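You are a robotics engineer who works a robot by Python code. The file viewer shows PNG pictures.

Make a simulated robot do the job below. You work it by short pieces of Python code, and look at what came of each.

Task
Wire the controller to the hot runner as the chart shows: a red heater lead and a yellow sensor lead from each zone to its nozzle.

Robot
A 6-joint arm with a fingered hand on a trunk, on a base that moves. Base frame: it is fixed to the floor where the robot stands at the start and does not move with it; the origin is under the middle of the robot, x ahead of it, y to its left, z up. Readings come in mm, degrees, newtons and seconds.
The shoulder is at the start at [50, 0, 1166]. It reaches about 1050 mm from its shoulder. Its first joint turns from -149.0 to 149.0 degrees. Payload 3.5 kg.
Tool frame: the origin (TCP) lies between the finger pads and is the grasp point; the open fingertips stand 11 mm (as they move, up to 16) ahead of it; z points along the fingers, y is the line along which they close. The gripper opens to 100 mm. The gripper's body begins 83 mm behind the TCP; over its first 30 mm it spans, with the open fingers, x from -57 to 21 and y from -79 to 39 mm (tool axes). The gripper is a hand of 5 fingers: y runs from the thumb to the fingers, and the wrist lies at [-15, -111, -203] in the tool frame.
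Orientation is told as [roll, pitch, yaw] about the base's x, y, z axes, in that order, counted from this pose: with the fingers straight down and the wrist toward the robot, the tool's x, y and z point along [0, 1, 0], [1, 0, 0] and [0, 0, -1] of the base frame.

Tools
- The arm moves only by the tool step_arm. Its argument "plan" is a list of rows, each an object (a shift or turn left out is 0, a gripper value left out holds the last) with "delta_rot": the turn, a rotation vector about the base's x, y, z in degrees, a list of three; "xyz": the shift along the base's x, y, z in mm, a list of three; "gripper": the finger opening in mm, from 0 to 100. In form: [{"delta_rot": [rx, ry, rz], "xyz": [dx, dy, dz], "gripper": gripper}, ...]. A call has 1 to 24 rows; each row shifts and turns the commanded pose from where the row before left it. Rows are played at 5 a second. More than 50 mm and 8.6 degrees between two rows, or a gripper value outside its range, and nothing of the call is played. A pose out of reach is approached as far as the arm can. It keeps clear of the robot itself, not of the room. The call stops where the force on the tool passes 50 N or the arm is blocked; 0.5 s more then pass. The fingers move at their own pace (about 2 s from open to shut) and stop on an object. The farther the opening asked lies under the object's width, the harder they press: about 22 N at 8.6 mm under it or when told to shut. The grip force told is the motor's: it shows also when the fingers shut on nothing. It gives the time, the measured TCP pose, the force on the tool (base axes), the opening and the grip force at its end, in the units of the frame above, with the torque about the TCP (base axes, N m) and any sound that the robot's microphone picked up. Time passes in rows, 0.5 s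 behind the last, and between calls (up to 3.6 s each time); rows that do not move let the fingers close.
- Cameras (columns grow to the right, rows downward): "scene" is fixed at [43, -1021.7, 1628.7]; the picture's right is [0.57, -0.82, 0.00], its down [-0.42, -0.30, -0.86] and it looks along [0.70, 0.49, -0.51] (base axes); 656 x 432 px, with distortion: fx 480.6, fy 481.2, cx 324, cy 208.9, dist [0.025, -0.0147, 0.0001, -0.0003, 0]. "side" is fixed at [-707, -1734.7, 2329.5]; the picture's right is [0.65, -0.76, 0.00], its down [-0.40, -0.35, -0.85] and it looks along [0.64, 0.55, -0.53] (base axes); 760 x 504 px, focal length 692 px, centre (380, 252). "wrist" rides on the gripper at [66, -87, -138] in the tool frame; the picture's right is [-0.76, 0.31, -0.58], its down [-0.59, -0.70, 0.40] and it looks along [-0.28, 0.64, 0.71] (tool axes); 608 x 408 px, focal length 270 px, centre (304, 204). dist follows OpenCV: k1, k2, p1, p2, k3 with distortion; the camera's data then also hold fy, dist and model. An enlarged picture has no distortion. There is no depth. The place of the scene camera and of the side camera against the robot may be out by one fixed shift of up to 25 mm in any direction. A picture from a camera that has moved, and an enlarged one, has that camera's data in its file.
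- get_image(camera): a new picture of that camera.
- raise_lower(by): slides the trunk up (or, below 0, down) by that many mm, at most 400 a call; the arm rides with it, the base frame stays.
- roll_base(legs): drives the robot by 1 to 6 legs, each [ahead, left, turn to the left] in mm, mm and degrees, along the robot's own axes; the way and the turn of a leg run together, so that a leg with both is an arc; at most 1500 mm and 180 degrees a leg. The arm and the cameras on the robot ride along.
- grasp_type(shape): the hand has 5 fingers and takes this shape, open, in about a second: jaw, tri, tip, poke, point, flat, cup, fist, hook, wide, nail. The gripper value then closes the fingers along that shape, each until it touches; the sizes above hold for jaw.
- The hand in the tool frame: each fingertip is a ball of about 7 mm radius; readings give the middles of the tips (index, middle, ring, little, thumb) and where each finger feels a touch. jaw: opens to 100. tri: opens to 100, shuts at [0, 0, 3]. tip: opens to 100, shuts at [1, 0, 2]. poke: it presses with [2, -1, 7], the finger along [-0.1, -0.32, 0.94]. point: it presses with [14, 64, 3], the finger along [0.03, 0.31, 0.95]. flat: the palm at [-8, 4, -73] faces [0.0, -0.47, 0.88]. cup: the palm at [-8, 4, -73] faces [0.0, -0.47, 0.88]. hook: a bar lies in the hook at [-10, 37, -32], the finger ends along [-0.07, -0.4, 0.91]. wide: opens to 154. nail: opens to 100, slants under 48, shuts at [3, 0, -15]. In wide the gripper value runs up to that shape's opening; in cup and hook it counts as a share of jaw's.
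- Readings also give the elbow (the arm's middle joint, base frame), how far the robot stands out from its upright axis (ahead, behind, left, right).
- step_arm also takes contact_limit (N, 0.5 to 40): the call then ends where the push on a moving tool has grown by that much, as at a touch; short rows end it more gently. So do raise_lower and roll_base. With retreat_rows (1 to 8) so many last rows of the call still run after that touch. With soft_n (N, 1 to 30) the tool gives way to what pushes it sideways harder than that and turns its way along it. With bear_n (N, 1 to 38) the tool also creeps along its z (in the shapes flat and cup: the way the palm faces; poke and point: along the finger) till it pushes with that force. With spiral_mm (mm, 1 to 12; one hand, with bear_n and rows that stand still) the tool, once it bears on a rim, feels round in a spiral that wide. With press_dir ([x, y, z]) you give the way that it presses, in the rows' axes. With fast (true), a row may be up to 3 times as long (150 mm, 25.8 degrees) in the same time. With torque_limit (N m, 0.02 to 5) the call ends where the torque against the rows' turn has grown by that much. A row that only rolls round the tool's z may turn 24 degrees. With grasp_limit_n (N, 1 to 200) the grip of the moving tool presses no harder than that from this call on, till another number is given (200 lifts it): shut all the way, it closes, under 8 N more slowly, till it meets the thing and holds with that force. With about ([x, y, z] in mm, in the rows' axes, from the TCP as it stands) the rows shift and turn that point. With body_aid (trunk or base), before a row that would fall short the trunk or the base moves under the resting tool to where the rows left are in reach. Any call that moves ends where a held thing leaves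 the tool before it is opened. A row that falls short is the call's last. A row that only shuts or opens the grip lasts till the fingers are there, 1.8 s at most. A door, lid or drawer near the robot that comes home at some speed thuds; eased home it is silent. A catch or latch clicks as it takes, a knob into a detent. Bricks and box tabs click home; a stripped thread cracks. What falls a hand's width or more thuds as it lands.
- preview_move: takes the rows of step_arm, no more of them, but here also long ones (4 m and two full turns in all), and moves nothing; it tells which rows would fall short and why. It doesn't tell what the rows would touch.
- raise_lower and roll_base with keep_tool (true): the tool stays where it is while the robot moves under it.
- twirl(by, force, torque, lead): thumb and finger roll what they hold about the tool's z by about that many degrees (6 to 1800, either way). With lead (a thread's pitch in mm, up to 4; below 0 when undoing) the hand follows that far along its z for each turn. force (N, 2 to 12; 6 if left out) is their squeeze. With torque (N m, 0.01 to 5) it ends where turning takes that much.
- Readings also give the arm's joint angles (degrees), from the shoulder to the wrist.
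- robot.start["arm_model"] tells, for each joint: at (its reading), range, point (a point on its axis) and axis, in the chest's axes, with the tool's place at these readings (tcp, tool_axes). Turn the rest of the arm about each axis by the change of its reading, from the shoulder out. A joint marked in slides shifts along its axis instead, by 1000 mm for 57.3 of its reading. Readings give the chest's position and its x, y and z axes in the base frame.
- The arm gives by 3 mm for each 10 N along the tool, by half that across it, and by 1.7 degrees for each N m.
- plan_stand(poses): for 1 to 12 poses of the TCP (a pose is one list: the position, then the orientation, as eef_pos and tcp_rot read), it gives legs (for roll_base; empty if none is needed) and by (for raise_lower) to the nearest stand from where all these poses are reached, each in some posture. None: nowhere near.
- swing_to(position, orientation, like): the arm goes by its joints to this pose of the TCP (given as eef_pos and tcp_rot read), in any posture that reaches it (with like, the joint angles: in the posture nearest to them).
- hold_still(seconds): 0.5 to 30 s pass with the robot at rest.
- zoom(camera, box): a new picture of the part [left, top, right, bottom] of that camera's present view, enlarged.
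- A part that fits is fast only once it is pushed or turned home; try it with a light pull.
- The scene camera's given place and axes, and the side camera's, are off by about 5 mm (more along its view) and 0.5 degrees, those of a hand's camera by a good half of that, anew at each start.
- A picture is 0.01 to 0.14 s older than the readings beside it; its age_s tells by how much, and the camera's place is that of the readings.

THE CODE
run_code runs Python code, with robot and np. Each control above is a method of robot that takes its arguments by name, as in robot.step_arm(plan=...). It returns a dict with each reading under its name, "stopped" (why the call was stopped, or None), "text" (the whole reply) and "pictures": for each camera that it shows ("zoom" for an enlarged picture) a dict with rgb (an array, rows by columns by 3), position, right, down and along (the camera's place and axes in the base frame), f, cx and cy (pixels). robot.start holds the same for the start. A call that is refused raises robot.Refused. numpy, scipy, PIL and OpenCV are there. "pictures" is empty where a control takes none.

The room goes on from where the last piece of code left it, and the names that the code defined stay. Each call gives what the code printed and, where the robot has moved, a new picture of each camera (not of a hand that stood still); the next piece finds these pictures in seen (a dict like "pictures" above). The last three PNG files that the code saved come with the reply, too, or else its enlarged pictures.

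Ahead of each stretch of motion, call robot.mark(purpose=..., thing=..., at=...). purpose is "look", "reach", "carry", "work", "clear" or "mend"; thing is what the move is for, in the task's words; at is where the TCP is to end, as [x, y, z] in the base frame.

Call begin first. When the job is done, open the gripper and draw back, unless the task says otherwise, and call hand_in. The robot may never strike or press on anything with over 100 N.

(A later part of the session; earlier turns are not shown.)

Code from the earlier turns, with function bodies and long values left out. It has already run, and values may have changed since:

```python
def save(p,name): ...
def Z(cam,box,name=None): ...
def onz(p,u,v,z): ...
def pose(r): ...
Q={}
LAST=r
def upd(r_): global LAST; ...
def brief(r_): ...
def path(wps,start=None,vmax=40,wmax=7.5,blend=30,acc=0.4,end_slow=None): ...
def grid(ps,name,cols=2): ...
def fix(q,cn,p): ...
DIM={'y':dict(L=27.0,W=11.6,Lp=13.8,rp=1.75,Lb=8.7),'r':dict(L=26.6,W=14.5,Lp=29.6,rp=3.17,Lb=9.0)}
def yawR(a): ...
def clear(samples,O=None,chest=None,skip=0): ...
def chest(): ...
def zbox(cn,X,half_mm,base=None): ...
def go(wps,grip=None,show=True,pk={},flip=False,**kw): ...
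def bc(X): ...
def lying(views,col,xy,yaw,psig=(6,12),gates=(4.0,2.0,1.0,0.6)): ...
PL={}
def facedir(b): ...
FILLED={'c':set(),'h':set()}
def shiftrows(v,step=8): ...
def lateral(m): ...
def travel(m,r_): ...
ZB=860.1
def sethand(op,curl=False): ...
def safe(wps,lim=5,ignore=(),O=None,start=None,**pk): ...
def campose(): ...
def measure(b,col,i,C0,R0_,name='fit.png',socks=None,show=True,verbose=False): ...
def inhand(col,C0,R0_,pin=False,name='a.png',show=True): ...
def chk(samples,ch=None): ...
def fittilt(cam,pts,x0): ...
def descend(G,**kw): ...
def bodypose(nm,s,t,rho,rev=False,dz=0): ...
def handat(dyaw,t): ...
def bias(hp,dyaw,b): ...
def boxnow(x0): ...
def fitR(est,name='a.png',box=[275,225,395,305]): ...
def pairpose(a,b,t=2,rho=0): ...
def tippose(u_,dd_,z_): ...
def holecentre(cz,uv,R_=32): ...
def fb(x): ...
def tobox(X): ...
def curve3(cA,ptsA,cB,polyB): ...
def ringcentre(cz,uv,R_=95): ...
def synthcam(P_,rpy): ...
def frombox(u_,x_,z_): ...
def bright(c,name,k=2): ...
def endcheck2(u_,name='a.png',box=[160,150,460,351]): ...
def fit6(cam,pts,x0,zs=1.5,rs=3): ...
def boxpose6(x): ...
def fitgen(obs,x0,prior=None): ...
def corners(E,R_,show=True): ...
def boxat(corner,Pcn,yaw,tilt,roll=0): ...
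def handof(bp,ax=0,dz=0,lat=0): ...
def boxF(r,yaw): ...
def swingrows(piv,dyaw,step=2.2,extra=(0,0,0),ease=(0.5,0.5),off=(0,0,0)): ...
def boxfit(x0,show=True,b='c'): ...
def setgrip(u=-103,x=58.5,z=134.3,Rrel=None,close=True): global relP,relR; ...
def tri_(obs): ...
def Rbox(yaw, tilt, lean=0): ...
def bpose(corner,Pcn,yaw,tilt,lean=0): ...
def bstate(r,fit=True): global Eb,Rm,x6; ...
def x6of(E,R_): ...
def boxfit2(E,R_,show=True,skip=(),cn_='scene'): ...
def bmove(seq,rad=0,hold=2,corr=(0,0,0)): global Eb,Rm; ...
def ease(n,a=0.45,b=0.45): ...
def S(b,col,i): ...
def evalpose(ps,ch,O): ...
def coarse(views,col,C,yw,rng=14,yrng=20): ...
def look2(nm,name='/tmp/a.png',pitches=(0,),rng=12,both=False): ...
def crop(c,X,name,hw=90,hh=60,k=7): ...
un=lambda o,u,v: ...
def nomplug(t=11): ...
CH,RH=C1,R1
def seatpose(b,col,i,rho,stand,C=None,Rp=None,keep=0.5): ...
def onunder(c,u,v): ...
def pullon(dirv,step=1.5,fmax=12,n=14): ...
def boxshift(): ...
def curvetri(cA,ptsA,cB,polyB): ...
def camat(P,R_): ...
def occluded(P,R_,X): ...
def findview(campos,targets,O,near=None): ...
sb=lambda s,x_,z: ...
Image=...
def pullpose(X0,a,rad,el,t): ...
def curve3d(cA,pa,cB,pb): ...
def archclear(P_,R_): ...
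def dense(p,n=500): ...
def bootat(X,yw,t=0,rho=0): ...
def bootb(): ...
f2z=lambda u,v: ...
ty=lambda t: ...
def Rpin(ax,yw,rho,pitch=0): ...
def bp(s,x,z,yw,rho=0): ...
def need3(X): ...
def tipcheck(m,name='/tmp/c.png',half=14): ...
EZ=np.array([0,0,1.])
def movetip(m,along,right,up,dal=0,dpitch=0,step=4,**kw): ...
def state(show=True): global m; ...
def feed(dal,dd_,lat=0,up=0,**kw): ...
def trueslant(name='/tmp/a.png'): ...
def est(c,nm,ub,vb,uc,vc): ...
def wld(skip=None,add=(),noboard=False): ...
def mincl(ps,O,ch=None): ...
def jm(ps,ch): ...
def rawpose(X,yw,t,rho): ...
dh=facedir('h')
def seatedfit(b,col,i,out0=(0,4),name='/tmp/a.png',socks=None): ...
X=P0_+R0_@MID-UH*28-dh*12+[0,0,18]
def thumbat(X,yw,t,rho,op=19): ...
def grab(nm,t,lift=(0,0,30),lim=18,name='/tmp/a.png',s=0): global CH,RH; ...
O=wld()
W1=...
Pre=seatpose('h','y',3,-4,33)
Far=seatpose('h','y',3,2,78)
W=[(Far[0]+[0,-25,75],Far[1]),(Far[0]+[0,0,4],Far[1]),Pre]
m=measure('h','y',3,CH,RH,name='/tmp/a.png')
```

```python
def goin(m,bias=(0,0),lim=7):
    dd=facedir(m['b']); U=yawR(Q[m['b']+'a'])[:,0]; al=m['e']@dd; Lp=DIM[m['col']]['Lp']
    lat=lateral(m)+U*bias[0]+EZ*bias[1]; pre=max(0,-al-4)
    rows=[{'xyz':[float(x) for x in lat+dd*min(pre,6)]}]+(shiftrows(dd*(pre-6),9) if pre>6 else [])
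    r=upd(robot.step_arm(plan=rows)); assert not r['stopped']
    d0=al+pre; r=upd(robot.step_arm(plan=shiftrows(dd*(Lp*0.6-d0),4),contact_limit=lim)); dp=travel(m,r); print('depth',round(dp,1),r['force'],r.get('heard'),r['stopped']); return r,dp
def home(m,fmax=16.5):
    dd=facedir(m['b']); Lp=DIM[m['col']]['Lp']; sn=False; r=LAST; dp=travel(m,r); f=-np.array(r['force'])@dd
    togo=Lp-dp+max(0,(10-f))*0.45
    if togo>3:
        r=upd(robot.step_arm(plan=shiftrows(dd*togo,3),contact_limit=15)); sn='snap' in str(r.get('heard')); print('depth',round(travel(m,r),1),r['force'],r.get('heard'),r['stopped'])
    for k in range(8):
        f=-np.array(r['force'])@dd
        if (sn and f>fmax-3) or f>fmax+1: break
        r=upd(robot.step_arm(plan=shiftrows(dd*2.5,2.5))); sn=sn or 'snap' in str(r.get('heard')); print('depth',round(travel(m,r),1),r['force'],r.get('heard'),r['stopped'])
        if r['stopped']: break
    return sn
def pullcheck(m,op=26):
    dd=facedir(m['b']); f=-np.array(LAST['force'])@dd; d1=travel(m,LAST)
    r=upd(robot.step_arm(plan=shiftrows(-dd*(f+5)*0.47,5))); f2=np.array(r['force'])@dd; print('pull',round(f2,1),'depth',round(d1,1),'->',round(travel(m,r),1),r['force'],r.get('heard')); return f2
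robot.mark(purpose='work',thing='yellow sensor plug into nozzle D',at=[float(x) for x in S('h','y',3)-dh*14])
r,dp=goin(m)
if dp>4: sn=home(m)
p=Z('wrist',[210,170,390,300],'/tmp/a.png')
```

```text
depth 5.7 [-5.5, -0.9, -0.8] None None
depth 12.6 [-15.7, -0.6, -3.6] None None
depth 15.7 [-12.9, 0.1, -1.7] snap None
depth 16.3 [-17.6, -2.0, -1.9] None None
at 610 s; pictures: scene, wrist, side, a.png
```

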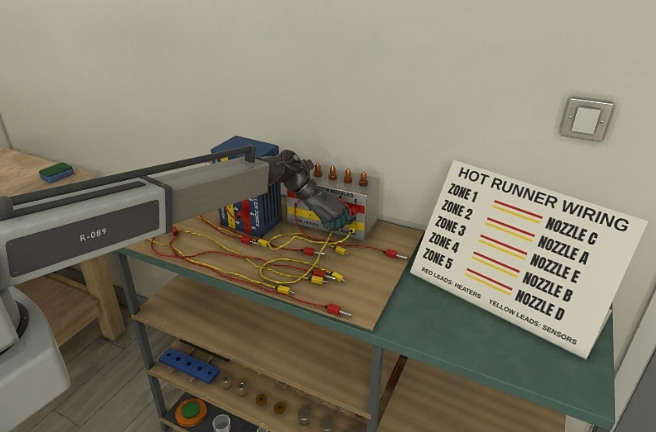

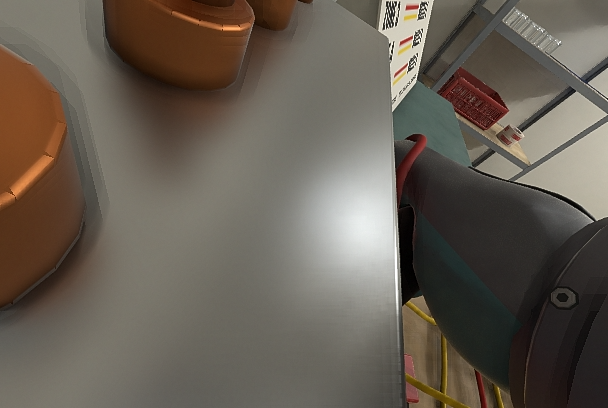

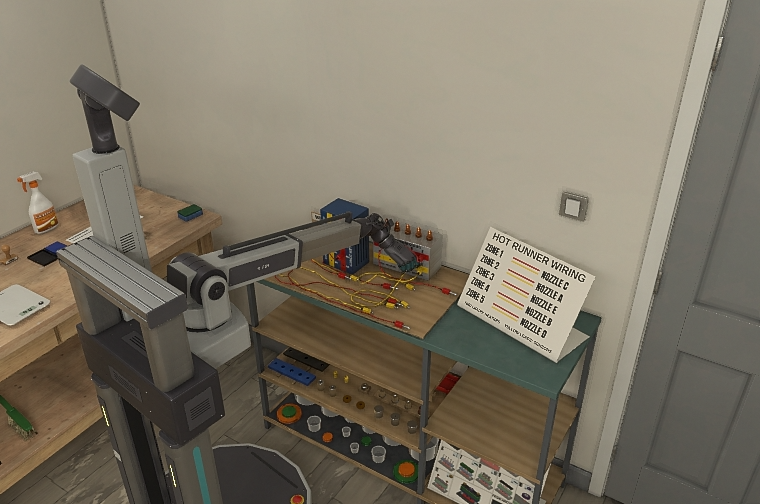

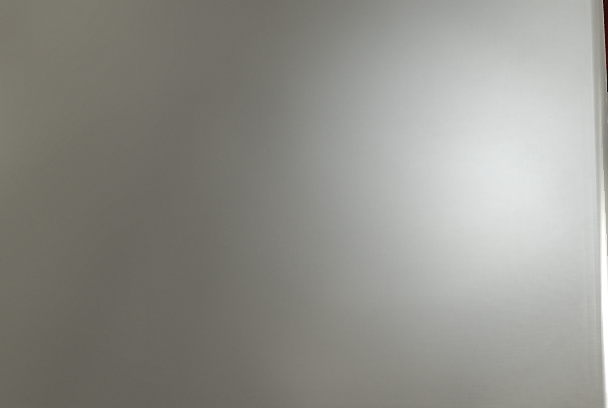

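```python
def release(m,op,back=(45,12),lim=6):
    dd=facedir(m['b']); f=np.array(LAST['force'])@dd
    r=upd(robot.step_arm(plan=[{'xyz':[float(x) for x in dd*max(0,f)*0.4]},{'gripper':op}])); FILLED[m['b']].add((m['col'],m['i'])); sethand(op)
    robot.mark(purpose='clear',thing='seated plug',at=[float(x) for x in pose(LAST)[0]-dd*back[0]+[0,0,back[1]]])
    r=upd(robot.step_arm(plan=shiftrows(-dd*14+[0,0,back[1]*0.6],8)+shiftrows(-dd*(back[0]-14)+[0,0,back[1]*0.4],14),contact_limit=lim)); print('back',r['eef_pos'],r['force'],r['stopped']); return r
f2=pullcheck(m)
if f2>3: r=release(m,18,back=(48,8))
p=Z('wrist',[150,80,450,400],'/tmp/a.png'); p=Z('scene',[230,190,410,310],'/tmp/b.png')
```

```text
pull 5.4 depth 16.3 -> 13.5 [5.7, -1.1, 0.1] None
back [923.9, -432.5, 898.4] [0.5, -0.1, 0.1] None
at 616 s; pictures: scene, wrist, side, a.png, b.png
```

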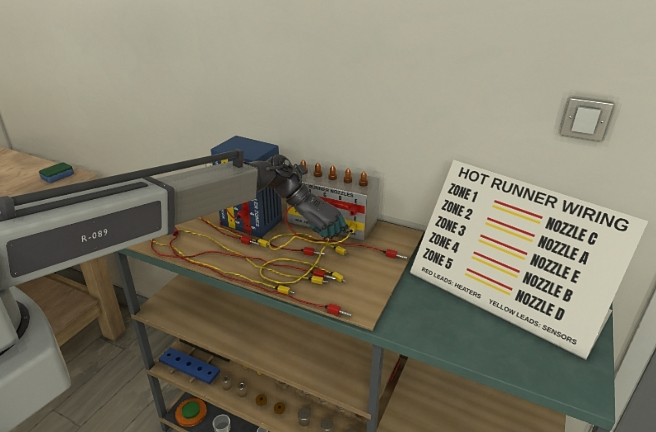

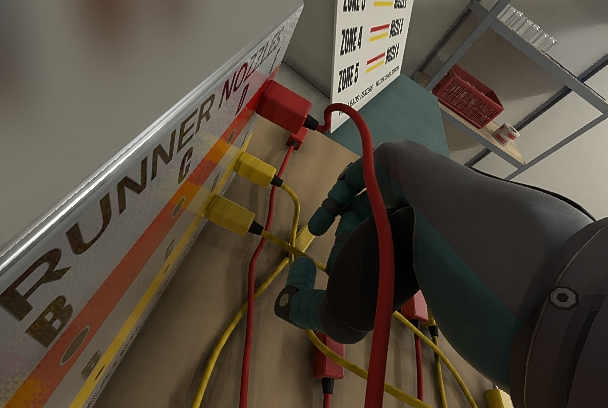

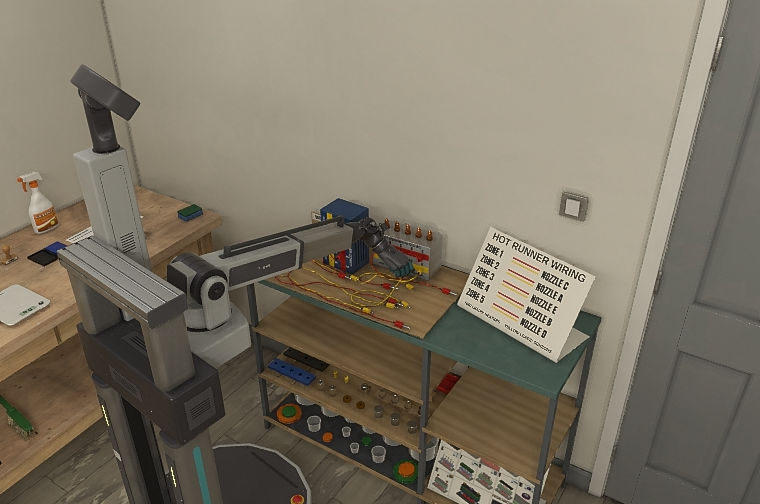

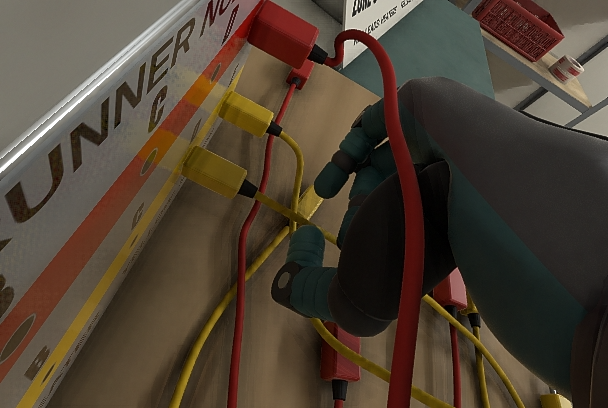

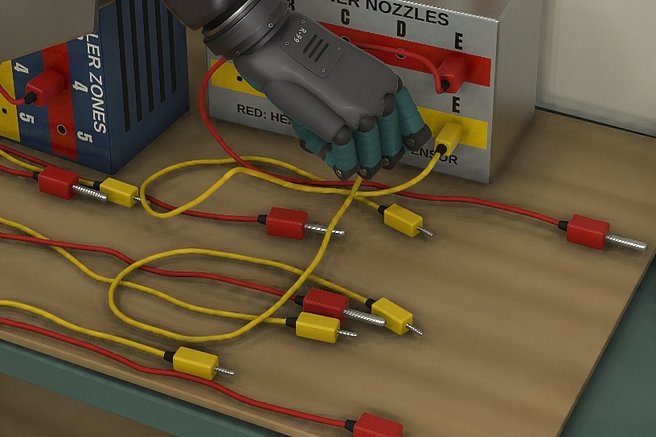

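```python
sethand(20); G=bodypose('Ry4',0,-21,10); Hov=(G[0]+[0,-6,28],G[1]); P0_,R0_=pose(LAST)
W=[(P0_-dh*38+[0,0,14],R0_),rawpose([852,-420,975],-10,4,6),rawpose([828,-345,955],-62,-14,10),Hov]
sm=path(W,blend=18); print(chk(sm),clear(sm,wld()))
print(evalpose([G,Hov],chest()[0],wld('Ry4')))
```

```text
[(11, 'self', np.float64(0.4)), (12, 'self', np.float64(0.1))] {'c': (8.3, 15, 9), 'board': (27.5, 15, 3), 'Rr3p': (22.1, 15, 3), 'Ry4': (17.2, 15, 3), 'Ry4b': (27.0, 15, 3), 'Ry4p': (24.6, 15, 3), 'cr3': (28.5, 15, 10), 'cr3b': (28.7, 15, 10), 'hy3b': (37.6, 0, 3), 'hr4b': (39.8, 0, 4)}
(3, np.float64(3.2), 3, (-0.5, 'board', 3), array([  13., -112.,  163.]))
at 616 s; pictures: none, as the robot has not moved
```

```python
G=bodypose('Ry4',0,-20,11); Hov=(G[0]+[0,-6,26],G[1])
W=[(P0_-dh*38+[0,0,14],R0_),rawpose([850,-420,970],-10,4,14),rawpose([826,-340,940],-62,-12,18),Hov]
safe(W,blend=18,lim=4)
robot.mark(purpose='reach',thing='right plug of a yellow sensor lead (for nozzle B)',at=[float(x) for x in G[0]])
r=go(W,grip=20,pk=dict(blend=18))
C,y2,Rp=look2('Ry4',pitches=(0,6,-6)); p=Z('scene',[200,195,350,295],'/tmp/b.png')
```

```text
rows 16 [] {'c': (8.4, 14, 9)}
stopped: None | t: 619.1 | eef_pos: [831.8, -281.7, 884.0] | tcp_rot: [-19.7, 11.2, -172.9] | force: [0.7, 0.8, -0.8] | moment: [-0.01, 0.0, -0.03] | grip_width: 20.2 | grasp_force: 0.0 | fingertips: [[3.2, 17.4, -14.4], [-8.4, -12.8, -32.0], [-23.4, -16.8, -40.6], [-33.4, -15.8, -49.2], [3.0, -17.7, -15.0]] | joint angles: [3.0, 81.1, 0.0, 15.4, 11.7, -110.3, 162.9] | joints allow a turn about the tool's z of: [10.0, -330.0]
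0 [ 832.9 -277.7  866.5] [  0.  -83.8  -0.2] [(231, 14)] 28.0
6 [ 831.9 -277.4  864.6] [  7.2 -80.4   1.7] [(230, 13)] 23.6
-6 [ 833.3 -277.8  867.3] [ -4.3 -86.1  -2.8] [(225, 11)] 24.9
Ry4 was [ 830.  -281.4] -83.1 now [ 831.9 -277.4  864.6] pitch,yaw,roll [  7.2 -80.4   1.7] [(230, 13)] 23.6
at 619 s; pictures: scene, wrist, side, a.png, b.png
```

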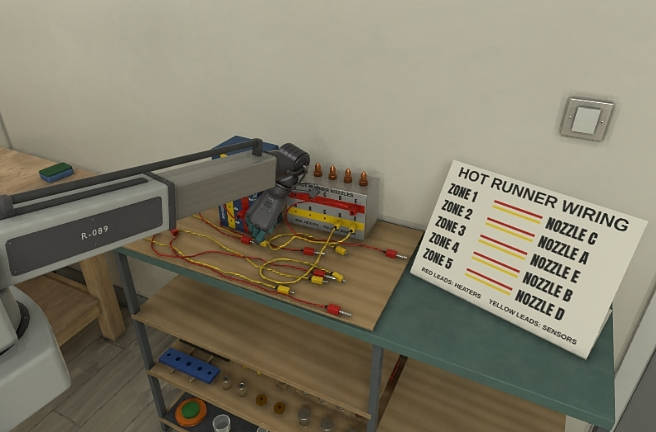

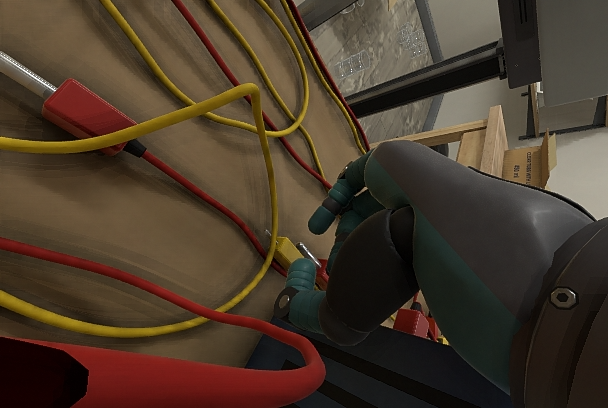

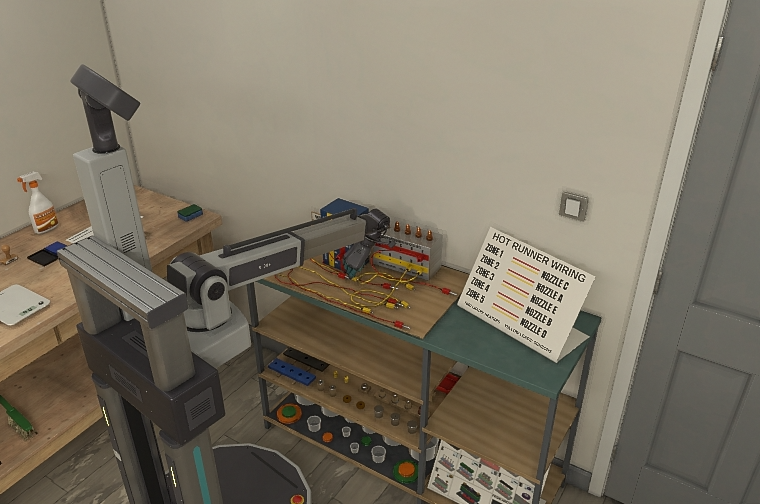

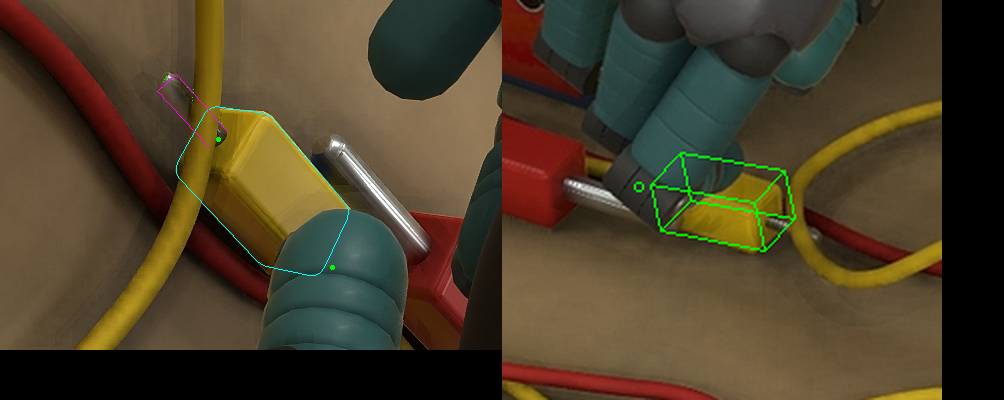

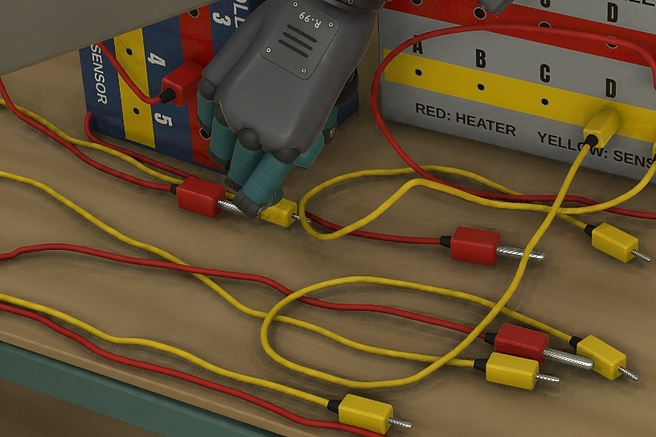

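```python
import inspect
print({k:(np.round(v[0][:2]).tolist(),round(v[1])) for k,v in PL.items()})
brief(LAST)
a=Z('scene',[150,110,470,330]); Image.fromarray(np.asarray(a['rgb'])).resize((1312,874),Image.LANCZOS).save('/tmp/a.png')
w=robot.get_image(camera='wrist')['pictures']['wrist']; Image.fromarray(np.asarray(w['rgb'])).resize((1216,816),Image.LANCZOS).save('/tmp/b.png')
s_=robot.get_image(camera='side')['pictures']['side']; Image.fromarray(np.asarray(s_['rgb'])).resize((1216,806),Image.LANCZOS).save('/tmp/c.png')
```

```text
{'Lr4': ([928.0, 57.0], 96), 'Lr2': ([729.0, 64.0], 127), 'Ly2': ([702.0, 72.0], 111), 'Lr1': ([727.0, -40.0], 71), 'Rr3': ([812.0, -229.0], -81), 'Ry4': ([830.0, -281.0], -83), 'Rr4': ([868.0, -405.0], -71), 'Ry5': ([921.0, -471.0], -97), 'Rr5': ([982.0, -583.0], -94), 'Ry3': ([849.0, -519.0], -78), 'Rr2': ([804.0, -476.0], -71), 'Ry2': ([791.0, -490.0], -70), 'Ry1': ([713.0, -448.0], -77), 'Rr1': ([725.0, -583.0], -80)}
stopped: None | t: 619.1 | eef_pos: [831.8, -281.7, 884.0] | tcp_rot: [-19.7, 11.2, -172.9] | force: [0.7, 0.8, -0.8] | moment: [-0.01, 0.0, -0.03] | grip_width: 20.2 | grasp_force: 0.0 | fingertips: [[3.2, 17.4, -14.4], [-8.4, -12.8, -32.0], [-23.4, -16.8, -40.6], [-33.4, -15.8, -49.2], [3.0, -17.7, -15.0]] | joint angles: [3.0, 81.1, 0.0, 15.4, 11.7, -110.3, 162.9] | joints allow a turn about the tool's z of: [10.0, -330.0]
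at 619 s; pictures: a.png, b.png, c.png
```

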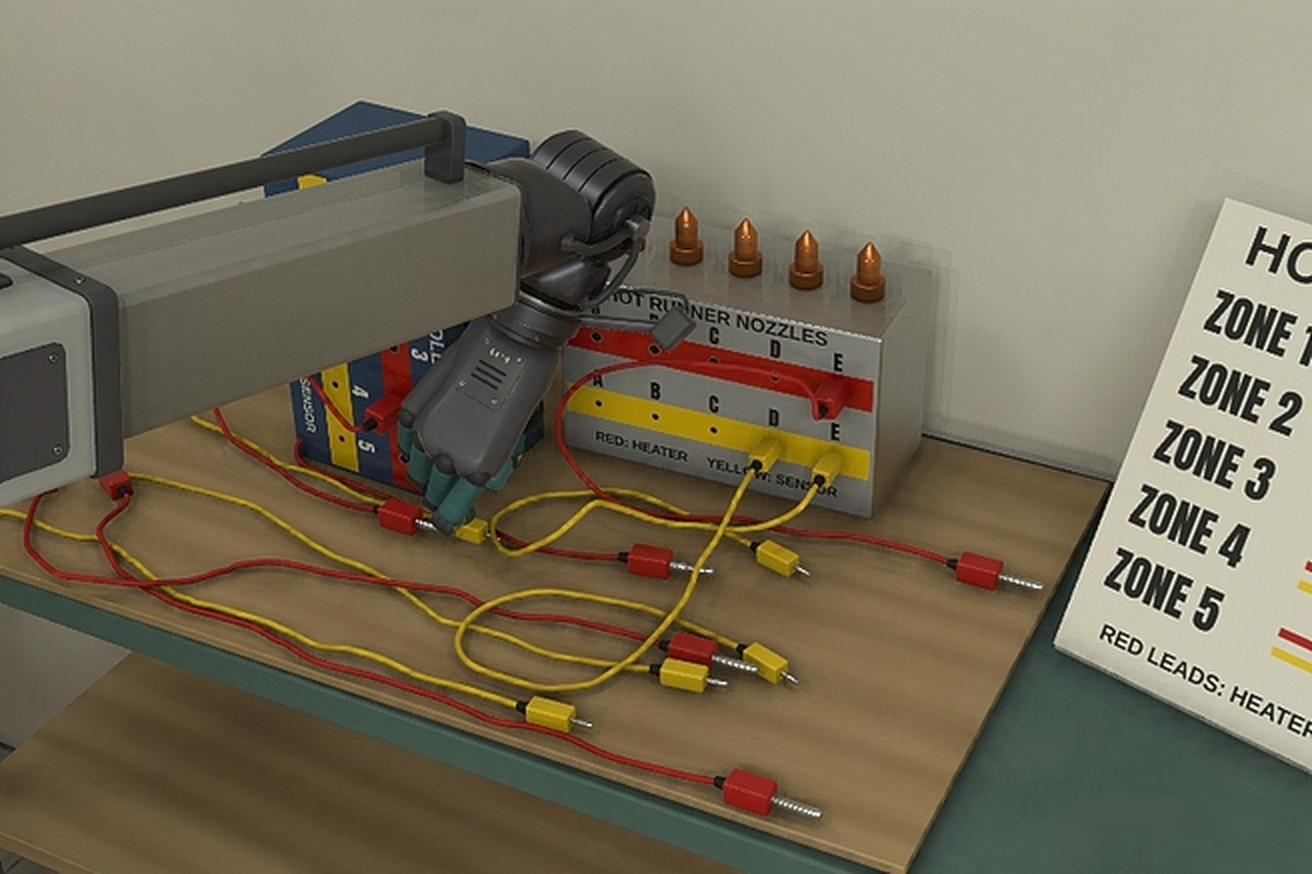

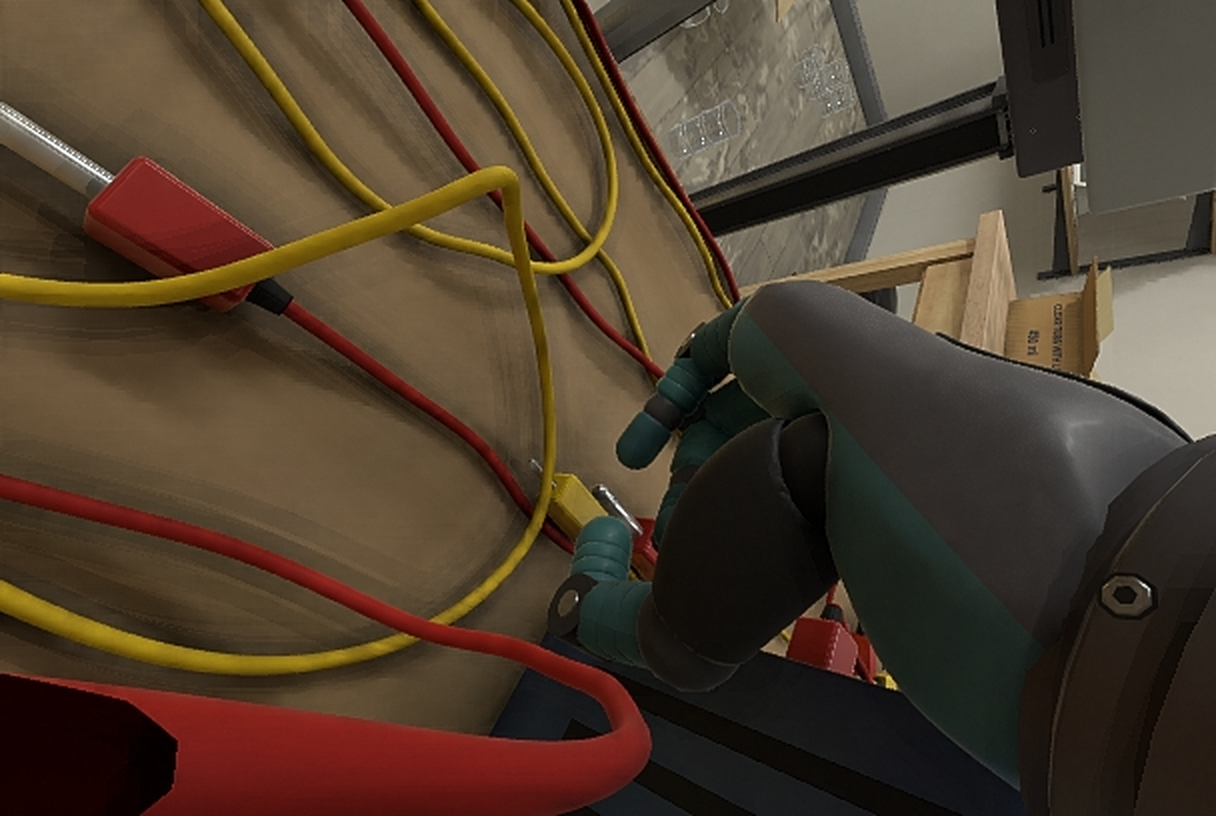

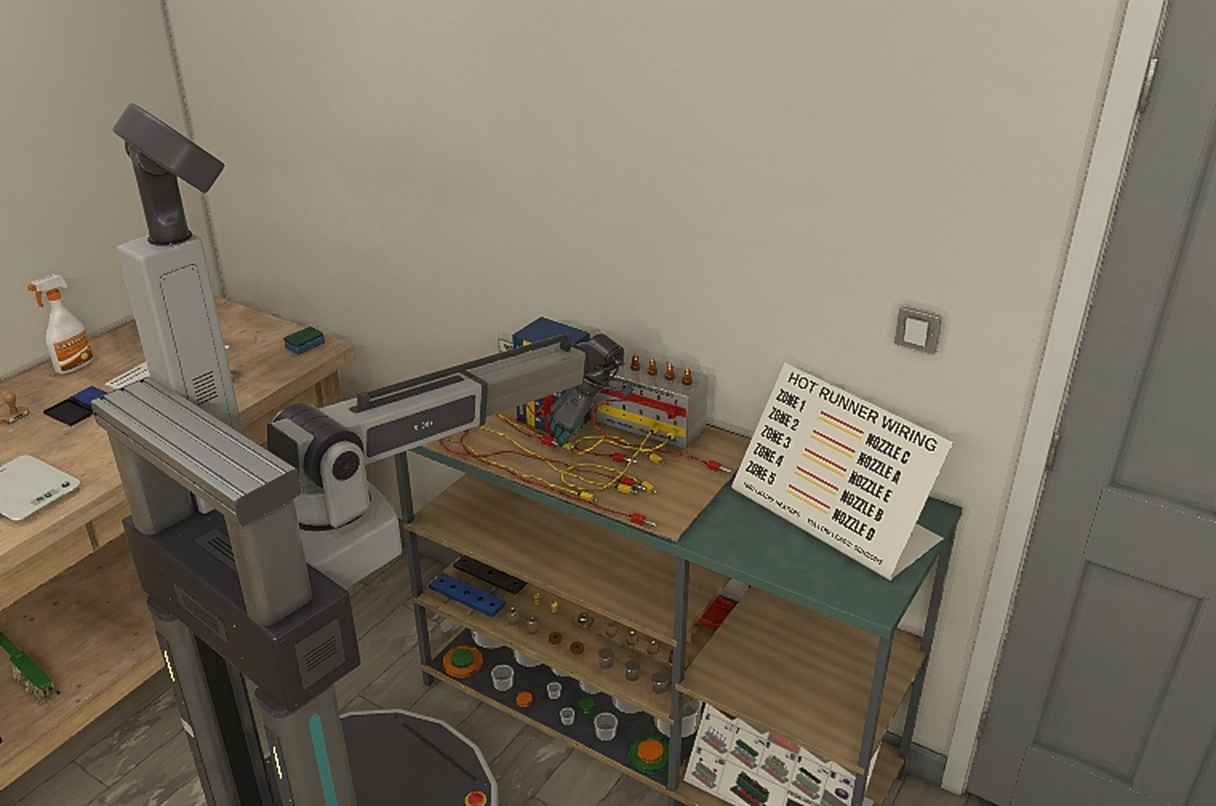

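```python
PL['Ry4']=(np.array([832.9,-277.7,ZB+6.5]),-83.8)
C2,y2,Rp=look2('Ry4')
a=zbox('wrist',C2,40); Image.fromarray(np.asarray(a['rgb'])).resize((1216,816),Image.LANCZOS).save('/tmp/b.png')
Pc,Rc,Pn,Rn=campose(); print(Pc,Pn)
for s in (0,2,4,6):
  G=bodypose('Ry4',s,-20,11); print(s,G[0].round(1),evalpose([G],chest()[0],wld('Ry4',noboard=True)),clear([G],wld('Ry4')))
```

```text
Ry4 was [ 832.9 -277.7] -83.8 now [ 832.9 -277.8  866.5] pitch,yaw,roll [  0.  -83.9  -0.2] [(233, 14)] 29.4
[ 834.3 -283.9  883.8] [ 831.8 -281.7  884. ]
0 [ 834.5 -269.8  857.3] (7, np.float64(3.4), 7, (0.6, 'Rr3p', 3), array([  12., -108.,  164.])) {'c': (0.6, 0, 7), 'h': (29.9, 0, 15), 'board': (-0.5, 0, 3), 'Rr3': (17.2, 0, 8), 'Rr3b': (35.4, 0, 10), 'Rr3p': (0.6, 0, 3), 'cr3': (22.7, 0, 10), 'cr3b': (24.2, 0, 10)}
2 [ 834.7 -271.8  857.3] (7, np.float64(3.4), 7, (1.4, 'c', 9), array([  12., -108.,  164.])) {'c': (1.4, 0, 9), 'h': (30.0, 0, 15), 'board': (-0.5, 0, 3), 'Rr3': (18.3, 0, 8), 'Rr3b': (36.7, 0, 10), 'Rr3p': (2.6, 0, 3), 'cr3': (24.3, 0, 10), 'cr3b': (26.0, 0, 10)}
4 [ 834.9 -273.8  857.3] (7, np.float64(3.3), 7, (2.1, 'c', 9), array([  12., -108.,  164.])) {'c': (2.1, 0, 9), 'h': (30.1, 0, 15), 'board': (-0.5, 0, 3), 'Rr3': (19.5, 0, 8), 'Rr3b': (38.0, 0, 10), 'Rr3p': (4.6, 0, 3), 'cr3': (25.9, 0, 10), 'cr3b': (27.7, 0, 10)}
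6 [ 835.1 -275.8  857.3] (7, np.float64(3.3), 7, (3.1, 'c', 9), array([  12., -108.,  164.])) {'c': (3.1, 0, 9), 'h': (30.2, 0, 15), 'board': (-0.5, 0, 3), 'Rr3': (20.8, 0, 8), 'Rr3b': (39.3, 0, 10), 'Rr3p': (6.6, 0, 3), 'cr3': (27.6, 0, 10), 'cr3b': (29.5, 0, 10)}
at 619 s; pictures: a.png, b.png
```

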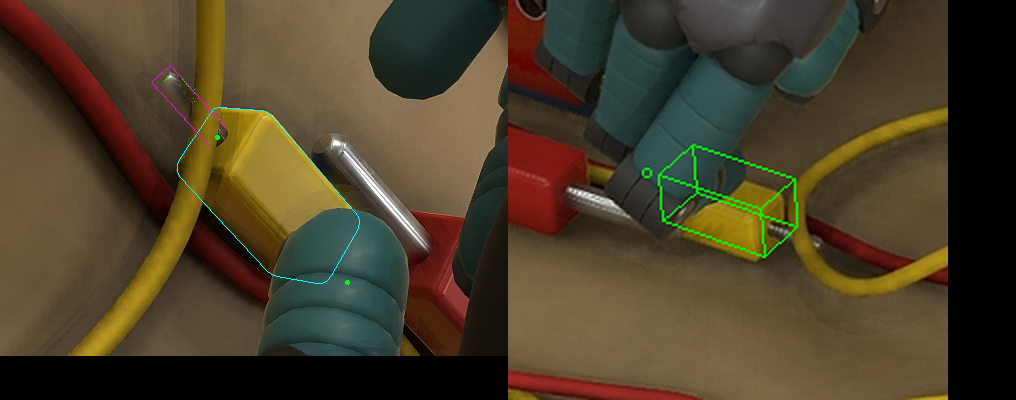

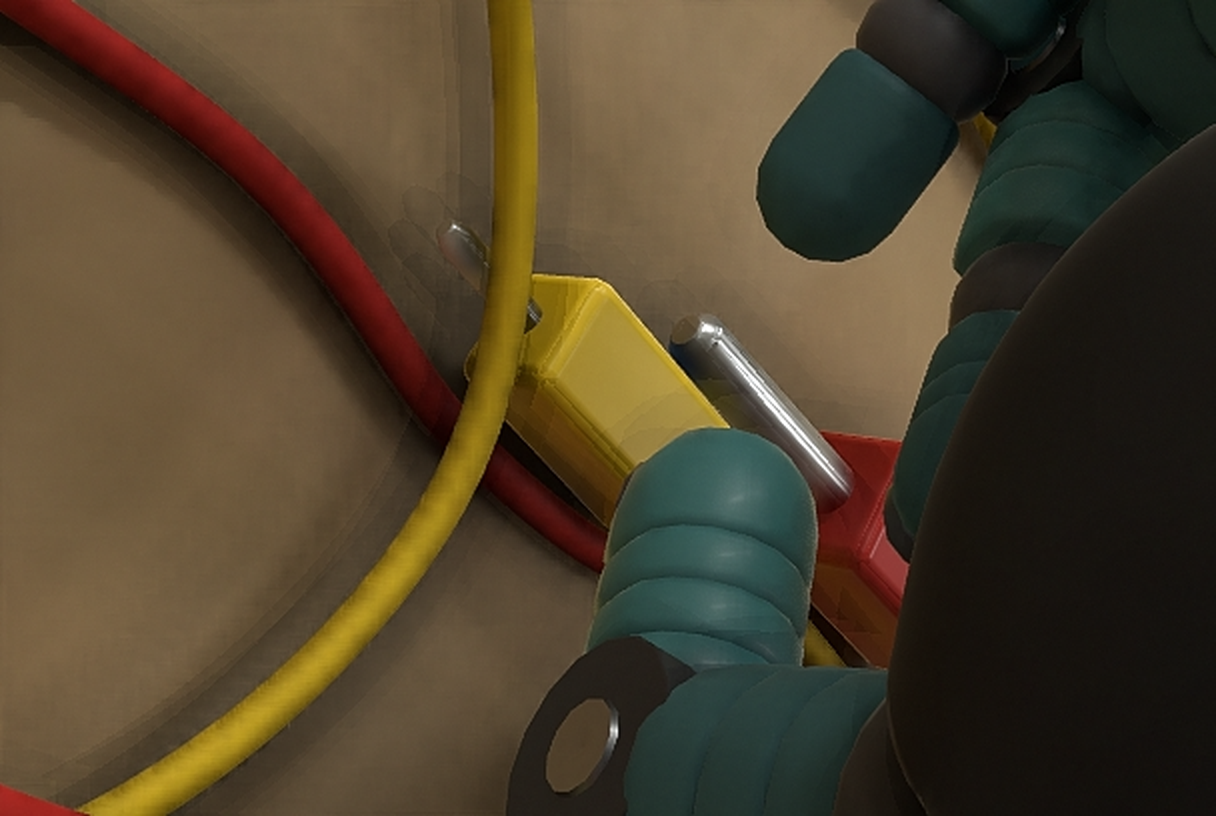

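```python
PL['Ry4']=(C2,y2)
G=bodypose('Ry4',4,-20,11)
for nm_,v in (('thumb',[3,-17.7,-15]),('index',[3.2,17.4,-14.4])): print(nm_,(G[0]+G[1]@np.array(v)).round(1))
robot.mark(purpose='reach',thing='yellow sensor lead for nozzle B',at=[float(x) for x in G[0]])
r=descend(G,contact_limit=6)
Pc,Rc,Pn,Rn=campose(); print('err',(Pc-G[0]).round(1))
a=zbox('wrist',C2,40); b=zbox('scene',C2,40); grid([a,b],'/tmp/a.png')
```

```text
thumb [ 850.6 -280.2  873.5]
index [ 816.4 -283.8  866.1]
down [831.9, -271.5, 858.6] [-0.3, -1.2, 0.8] [[5.2, 15.8, -5.7], None, None, None, None] None
err [-2.4  0.   0.3]
at 621 s; pictures: scene, wrist, side, a.png
```

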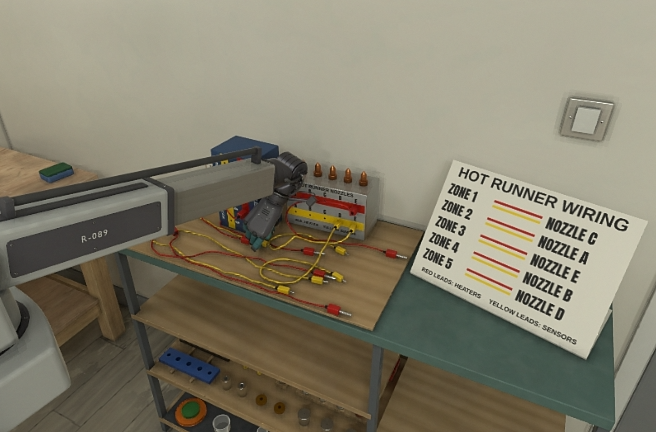

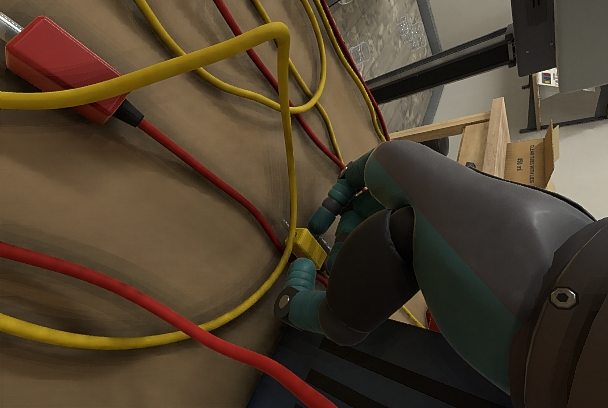

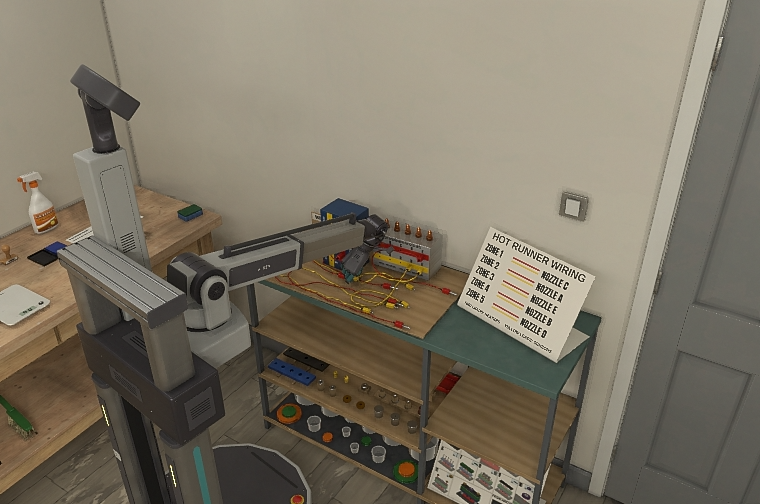

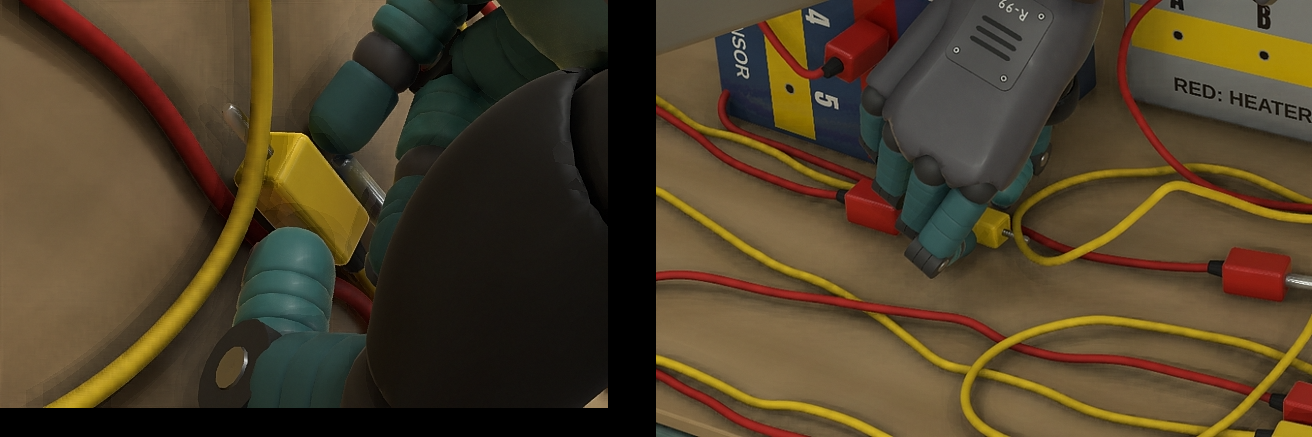

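```python
r=upd(robot.step_arm(plan=[{'xyz':[1.8,0,0.3]}]))
robot.mark(purpose='carry',thing='yellow sensor lead for nozzle B',at=[float(x) for x in pose(LAST)[0]+[0,0,36]])
grab('Ry4',-20,lift=(-3,0,36),s=4)
a=zbox('scene',pose(LAST)[0],70); save(a,'/tmp/b.png')
```

```text
closed [0.8, -0.5, 2.6] 6.0 [[2.5, 6.3, -12.3], None, None, None, [1.9, -7.1, -12.1]]
[831.8, -270.3, 894.4] [0.5, 0.3, 0.1] 2.6 None
in hand [  4.   -5.4 -13.8] [-25.6 -20.1 -30.4] [(78, 10)] 15.3
at 626 s; pictures: scene, wrist, side, a.png, b.png
```

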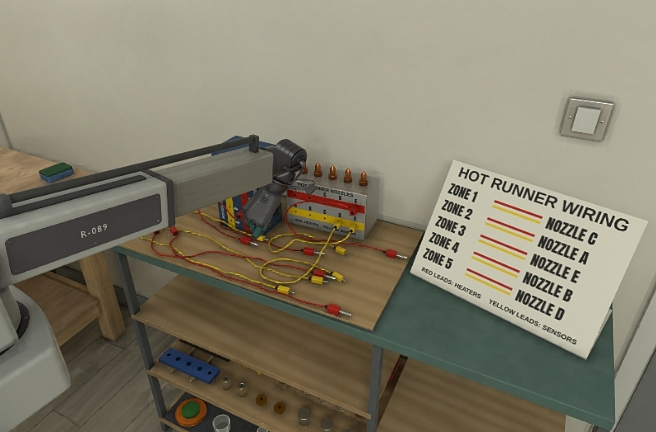

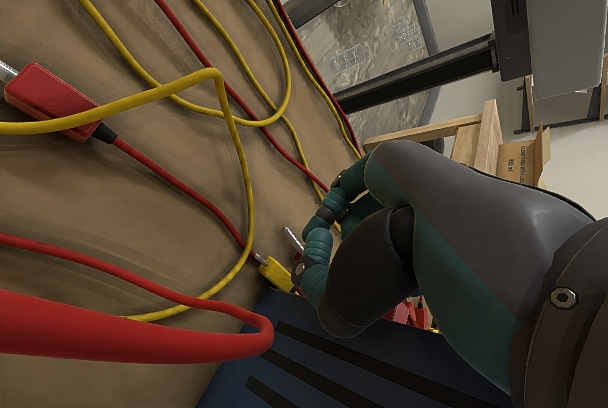

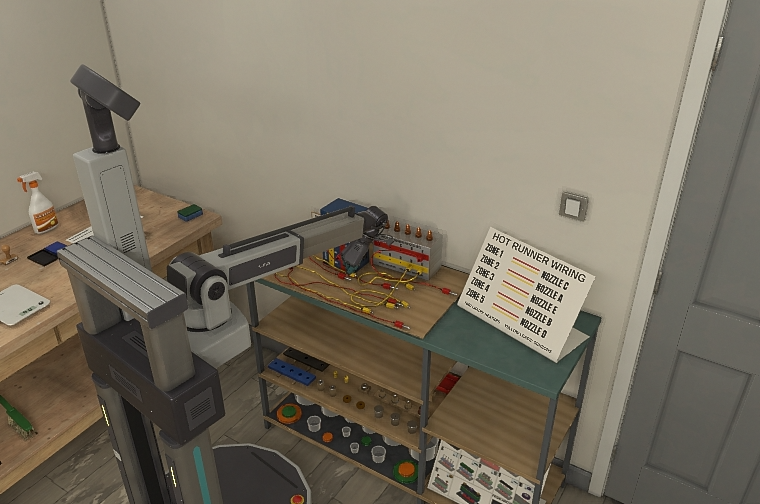

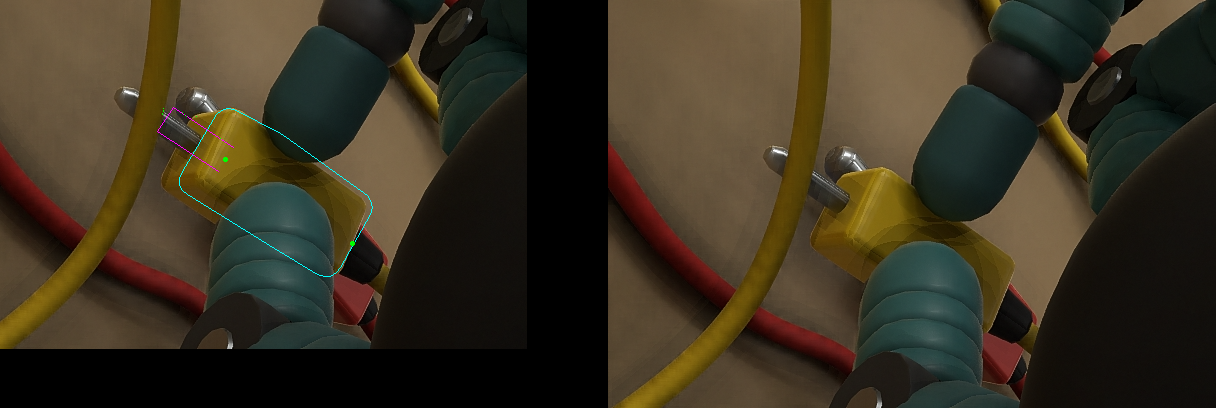

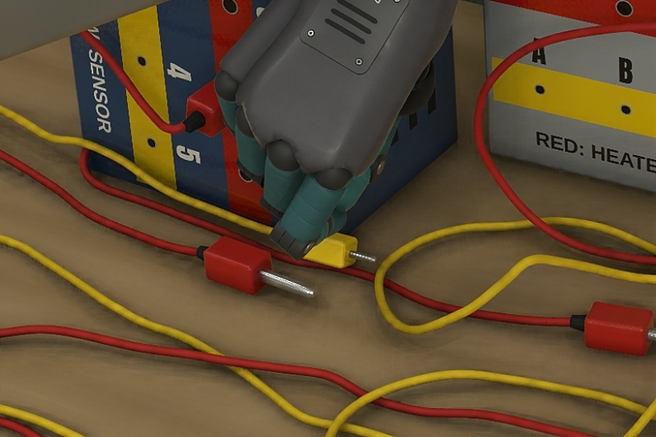

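```python
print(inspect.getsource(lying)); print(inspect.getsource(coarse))
sethand(20)
w=robot.get_image(camera='wrist')['pictures']['wrist']; cw=fix(Q,'wrist',w)
X=onz(cw,(277,272),867) if True else None
print(X)
a=zbox('wrist',X,45); b=zbox('scene',X,35); grid([a,b],'/tmp/a.png')
```

```text
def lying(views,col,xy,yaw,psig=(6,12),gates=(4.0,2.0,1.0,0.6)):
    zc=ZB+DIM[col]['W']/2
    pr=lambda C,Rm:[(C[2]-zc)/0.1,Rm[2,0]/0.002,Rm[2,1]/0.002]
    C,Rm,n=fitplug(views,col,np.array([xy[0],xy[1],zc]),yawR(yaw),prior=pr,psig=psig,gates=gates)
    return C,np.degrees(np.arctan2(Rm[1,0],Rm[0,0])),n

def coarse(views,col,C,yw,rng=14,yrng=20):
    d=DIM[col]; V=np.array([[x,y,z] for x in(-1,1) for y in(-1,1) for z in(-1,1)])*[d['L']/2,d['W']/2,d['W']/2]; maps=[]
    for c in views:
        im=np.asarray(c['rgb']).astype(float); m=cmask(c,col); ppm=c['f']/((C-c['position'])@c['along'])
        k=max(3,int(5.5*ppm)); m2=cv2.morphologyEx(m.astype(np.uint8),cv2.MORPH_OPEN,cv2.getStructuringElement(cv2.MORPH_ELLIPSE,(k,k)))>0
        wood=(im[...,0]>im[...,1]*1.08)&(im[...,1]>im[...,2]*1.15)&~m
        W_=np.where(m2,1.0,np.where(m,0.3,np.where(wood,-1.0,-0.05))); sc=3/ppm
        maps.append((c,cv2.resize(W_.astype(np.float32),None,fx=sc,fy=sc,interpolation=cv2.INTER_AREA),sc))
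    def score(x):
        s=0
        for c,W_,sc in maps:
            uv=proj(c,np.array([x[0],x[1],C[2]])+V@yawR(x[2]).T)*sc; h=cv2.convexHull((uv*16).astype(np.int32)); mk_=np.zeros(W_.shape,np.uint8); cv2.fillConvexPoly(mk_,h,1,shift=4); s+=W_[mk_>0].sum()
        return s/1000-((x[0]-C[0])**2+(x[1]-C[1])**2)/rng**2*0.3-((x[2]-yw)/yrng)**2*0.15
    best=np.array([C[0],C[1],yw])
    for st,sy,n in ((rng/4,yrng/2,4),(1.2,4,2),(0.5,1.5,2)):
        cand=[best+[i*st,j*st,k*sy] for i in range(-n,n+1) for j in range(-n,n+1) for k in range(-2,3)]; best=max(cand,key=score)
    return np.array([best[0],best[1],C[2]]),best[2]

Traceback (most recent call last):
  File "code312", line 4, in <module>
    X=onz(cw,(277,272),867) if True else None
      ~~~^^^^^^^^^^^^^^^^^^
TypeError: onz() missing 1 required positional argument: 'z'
at 630 s; pictures: none, as the robot has not moved
```

```python
X=onz(cw,277,272,867); print(X,bc(X))
a=zbox('wrist',X,45); b=zbox('scene',X,35); grid([a,b],'/tmp/b.png')
PL['Ry4']=(X,-78)
C2,y2,Rp=look2('Ry4',pitches=(0,-6,6))
```

```text
[ 840.3 -255.5  867. ] [178.3 364.4]
0 [ 840.3 -253.5  866.6] [ -0.2 -82.6  -0.1] [(173, 23)] 46.8
-6 [ 840.6 -252.   865.5] [ -3.1 -84.7 -13.8] [(325, 24)] 87.8
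6 [ 842.7 -255.5  870.2] [  3.8 -82.  -16.5] [(324, 24)] 81.1
Ry4 was [ 840.3 -255.5] -78 now [ 842.7 -255.5  870.2] pitch,yaw,roll [  3.8 -82.  -16.5] [(324, 24)] 81.1
at 633 s; pictures: b.png, a.png
```

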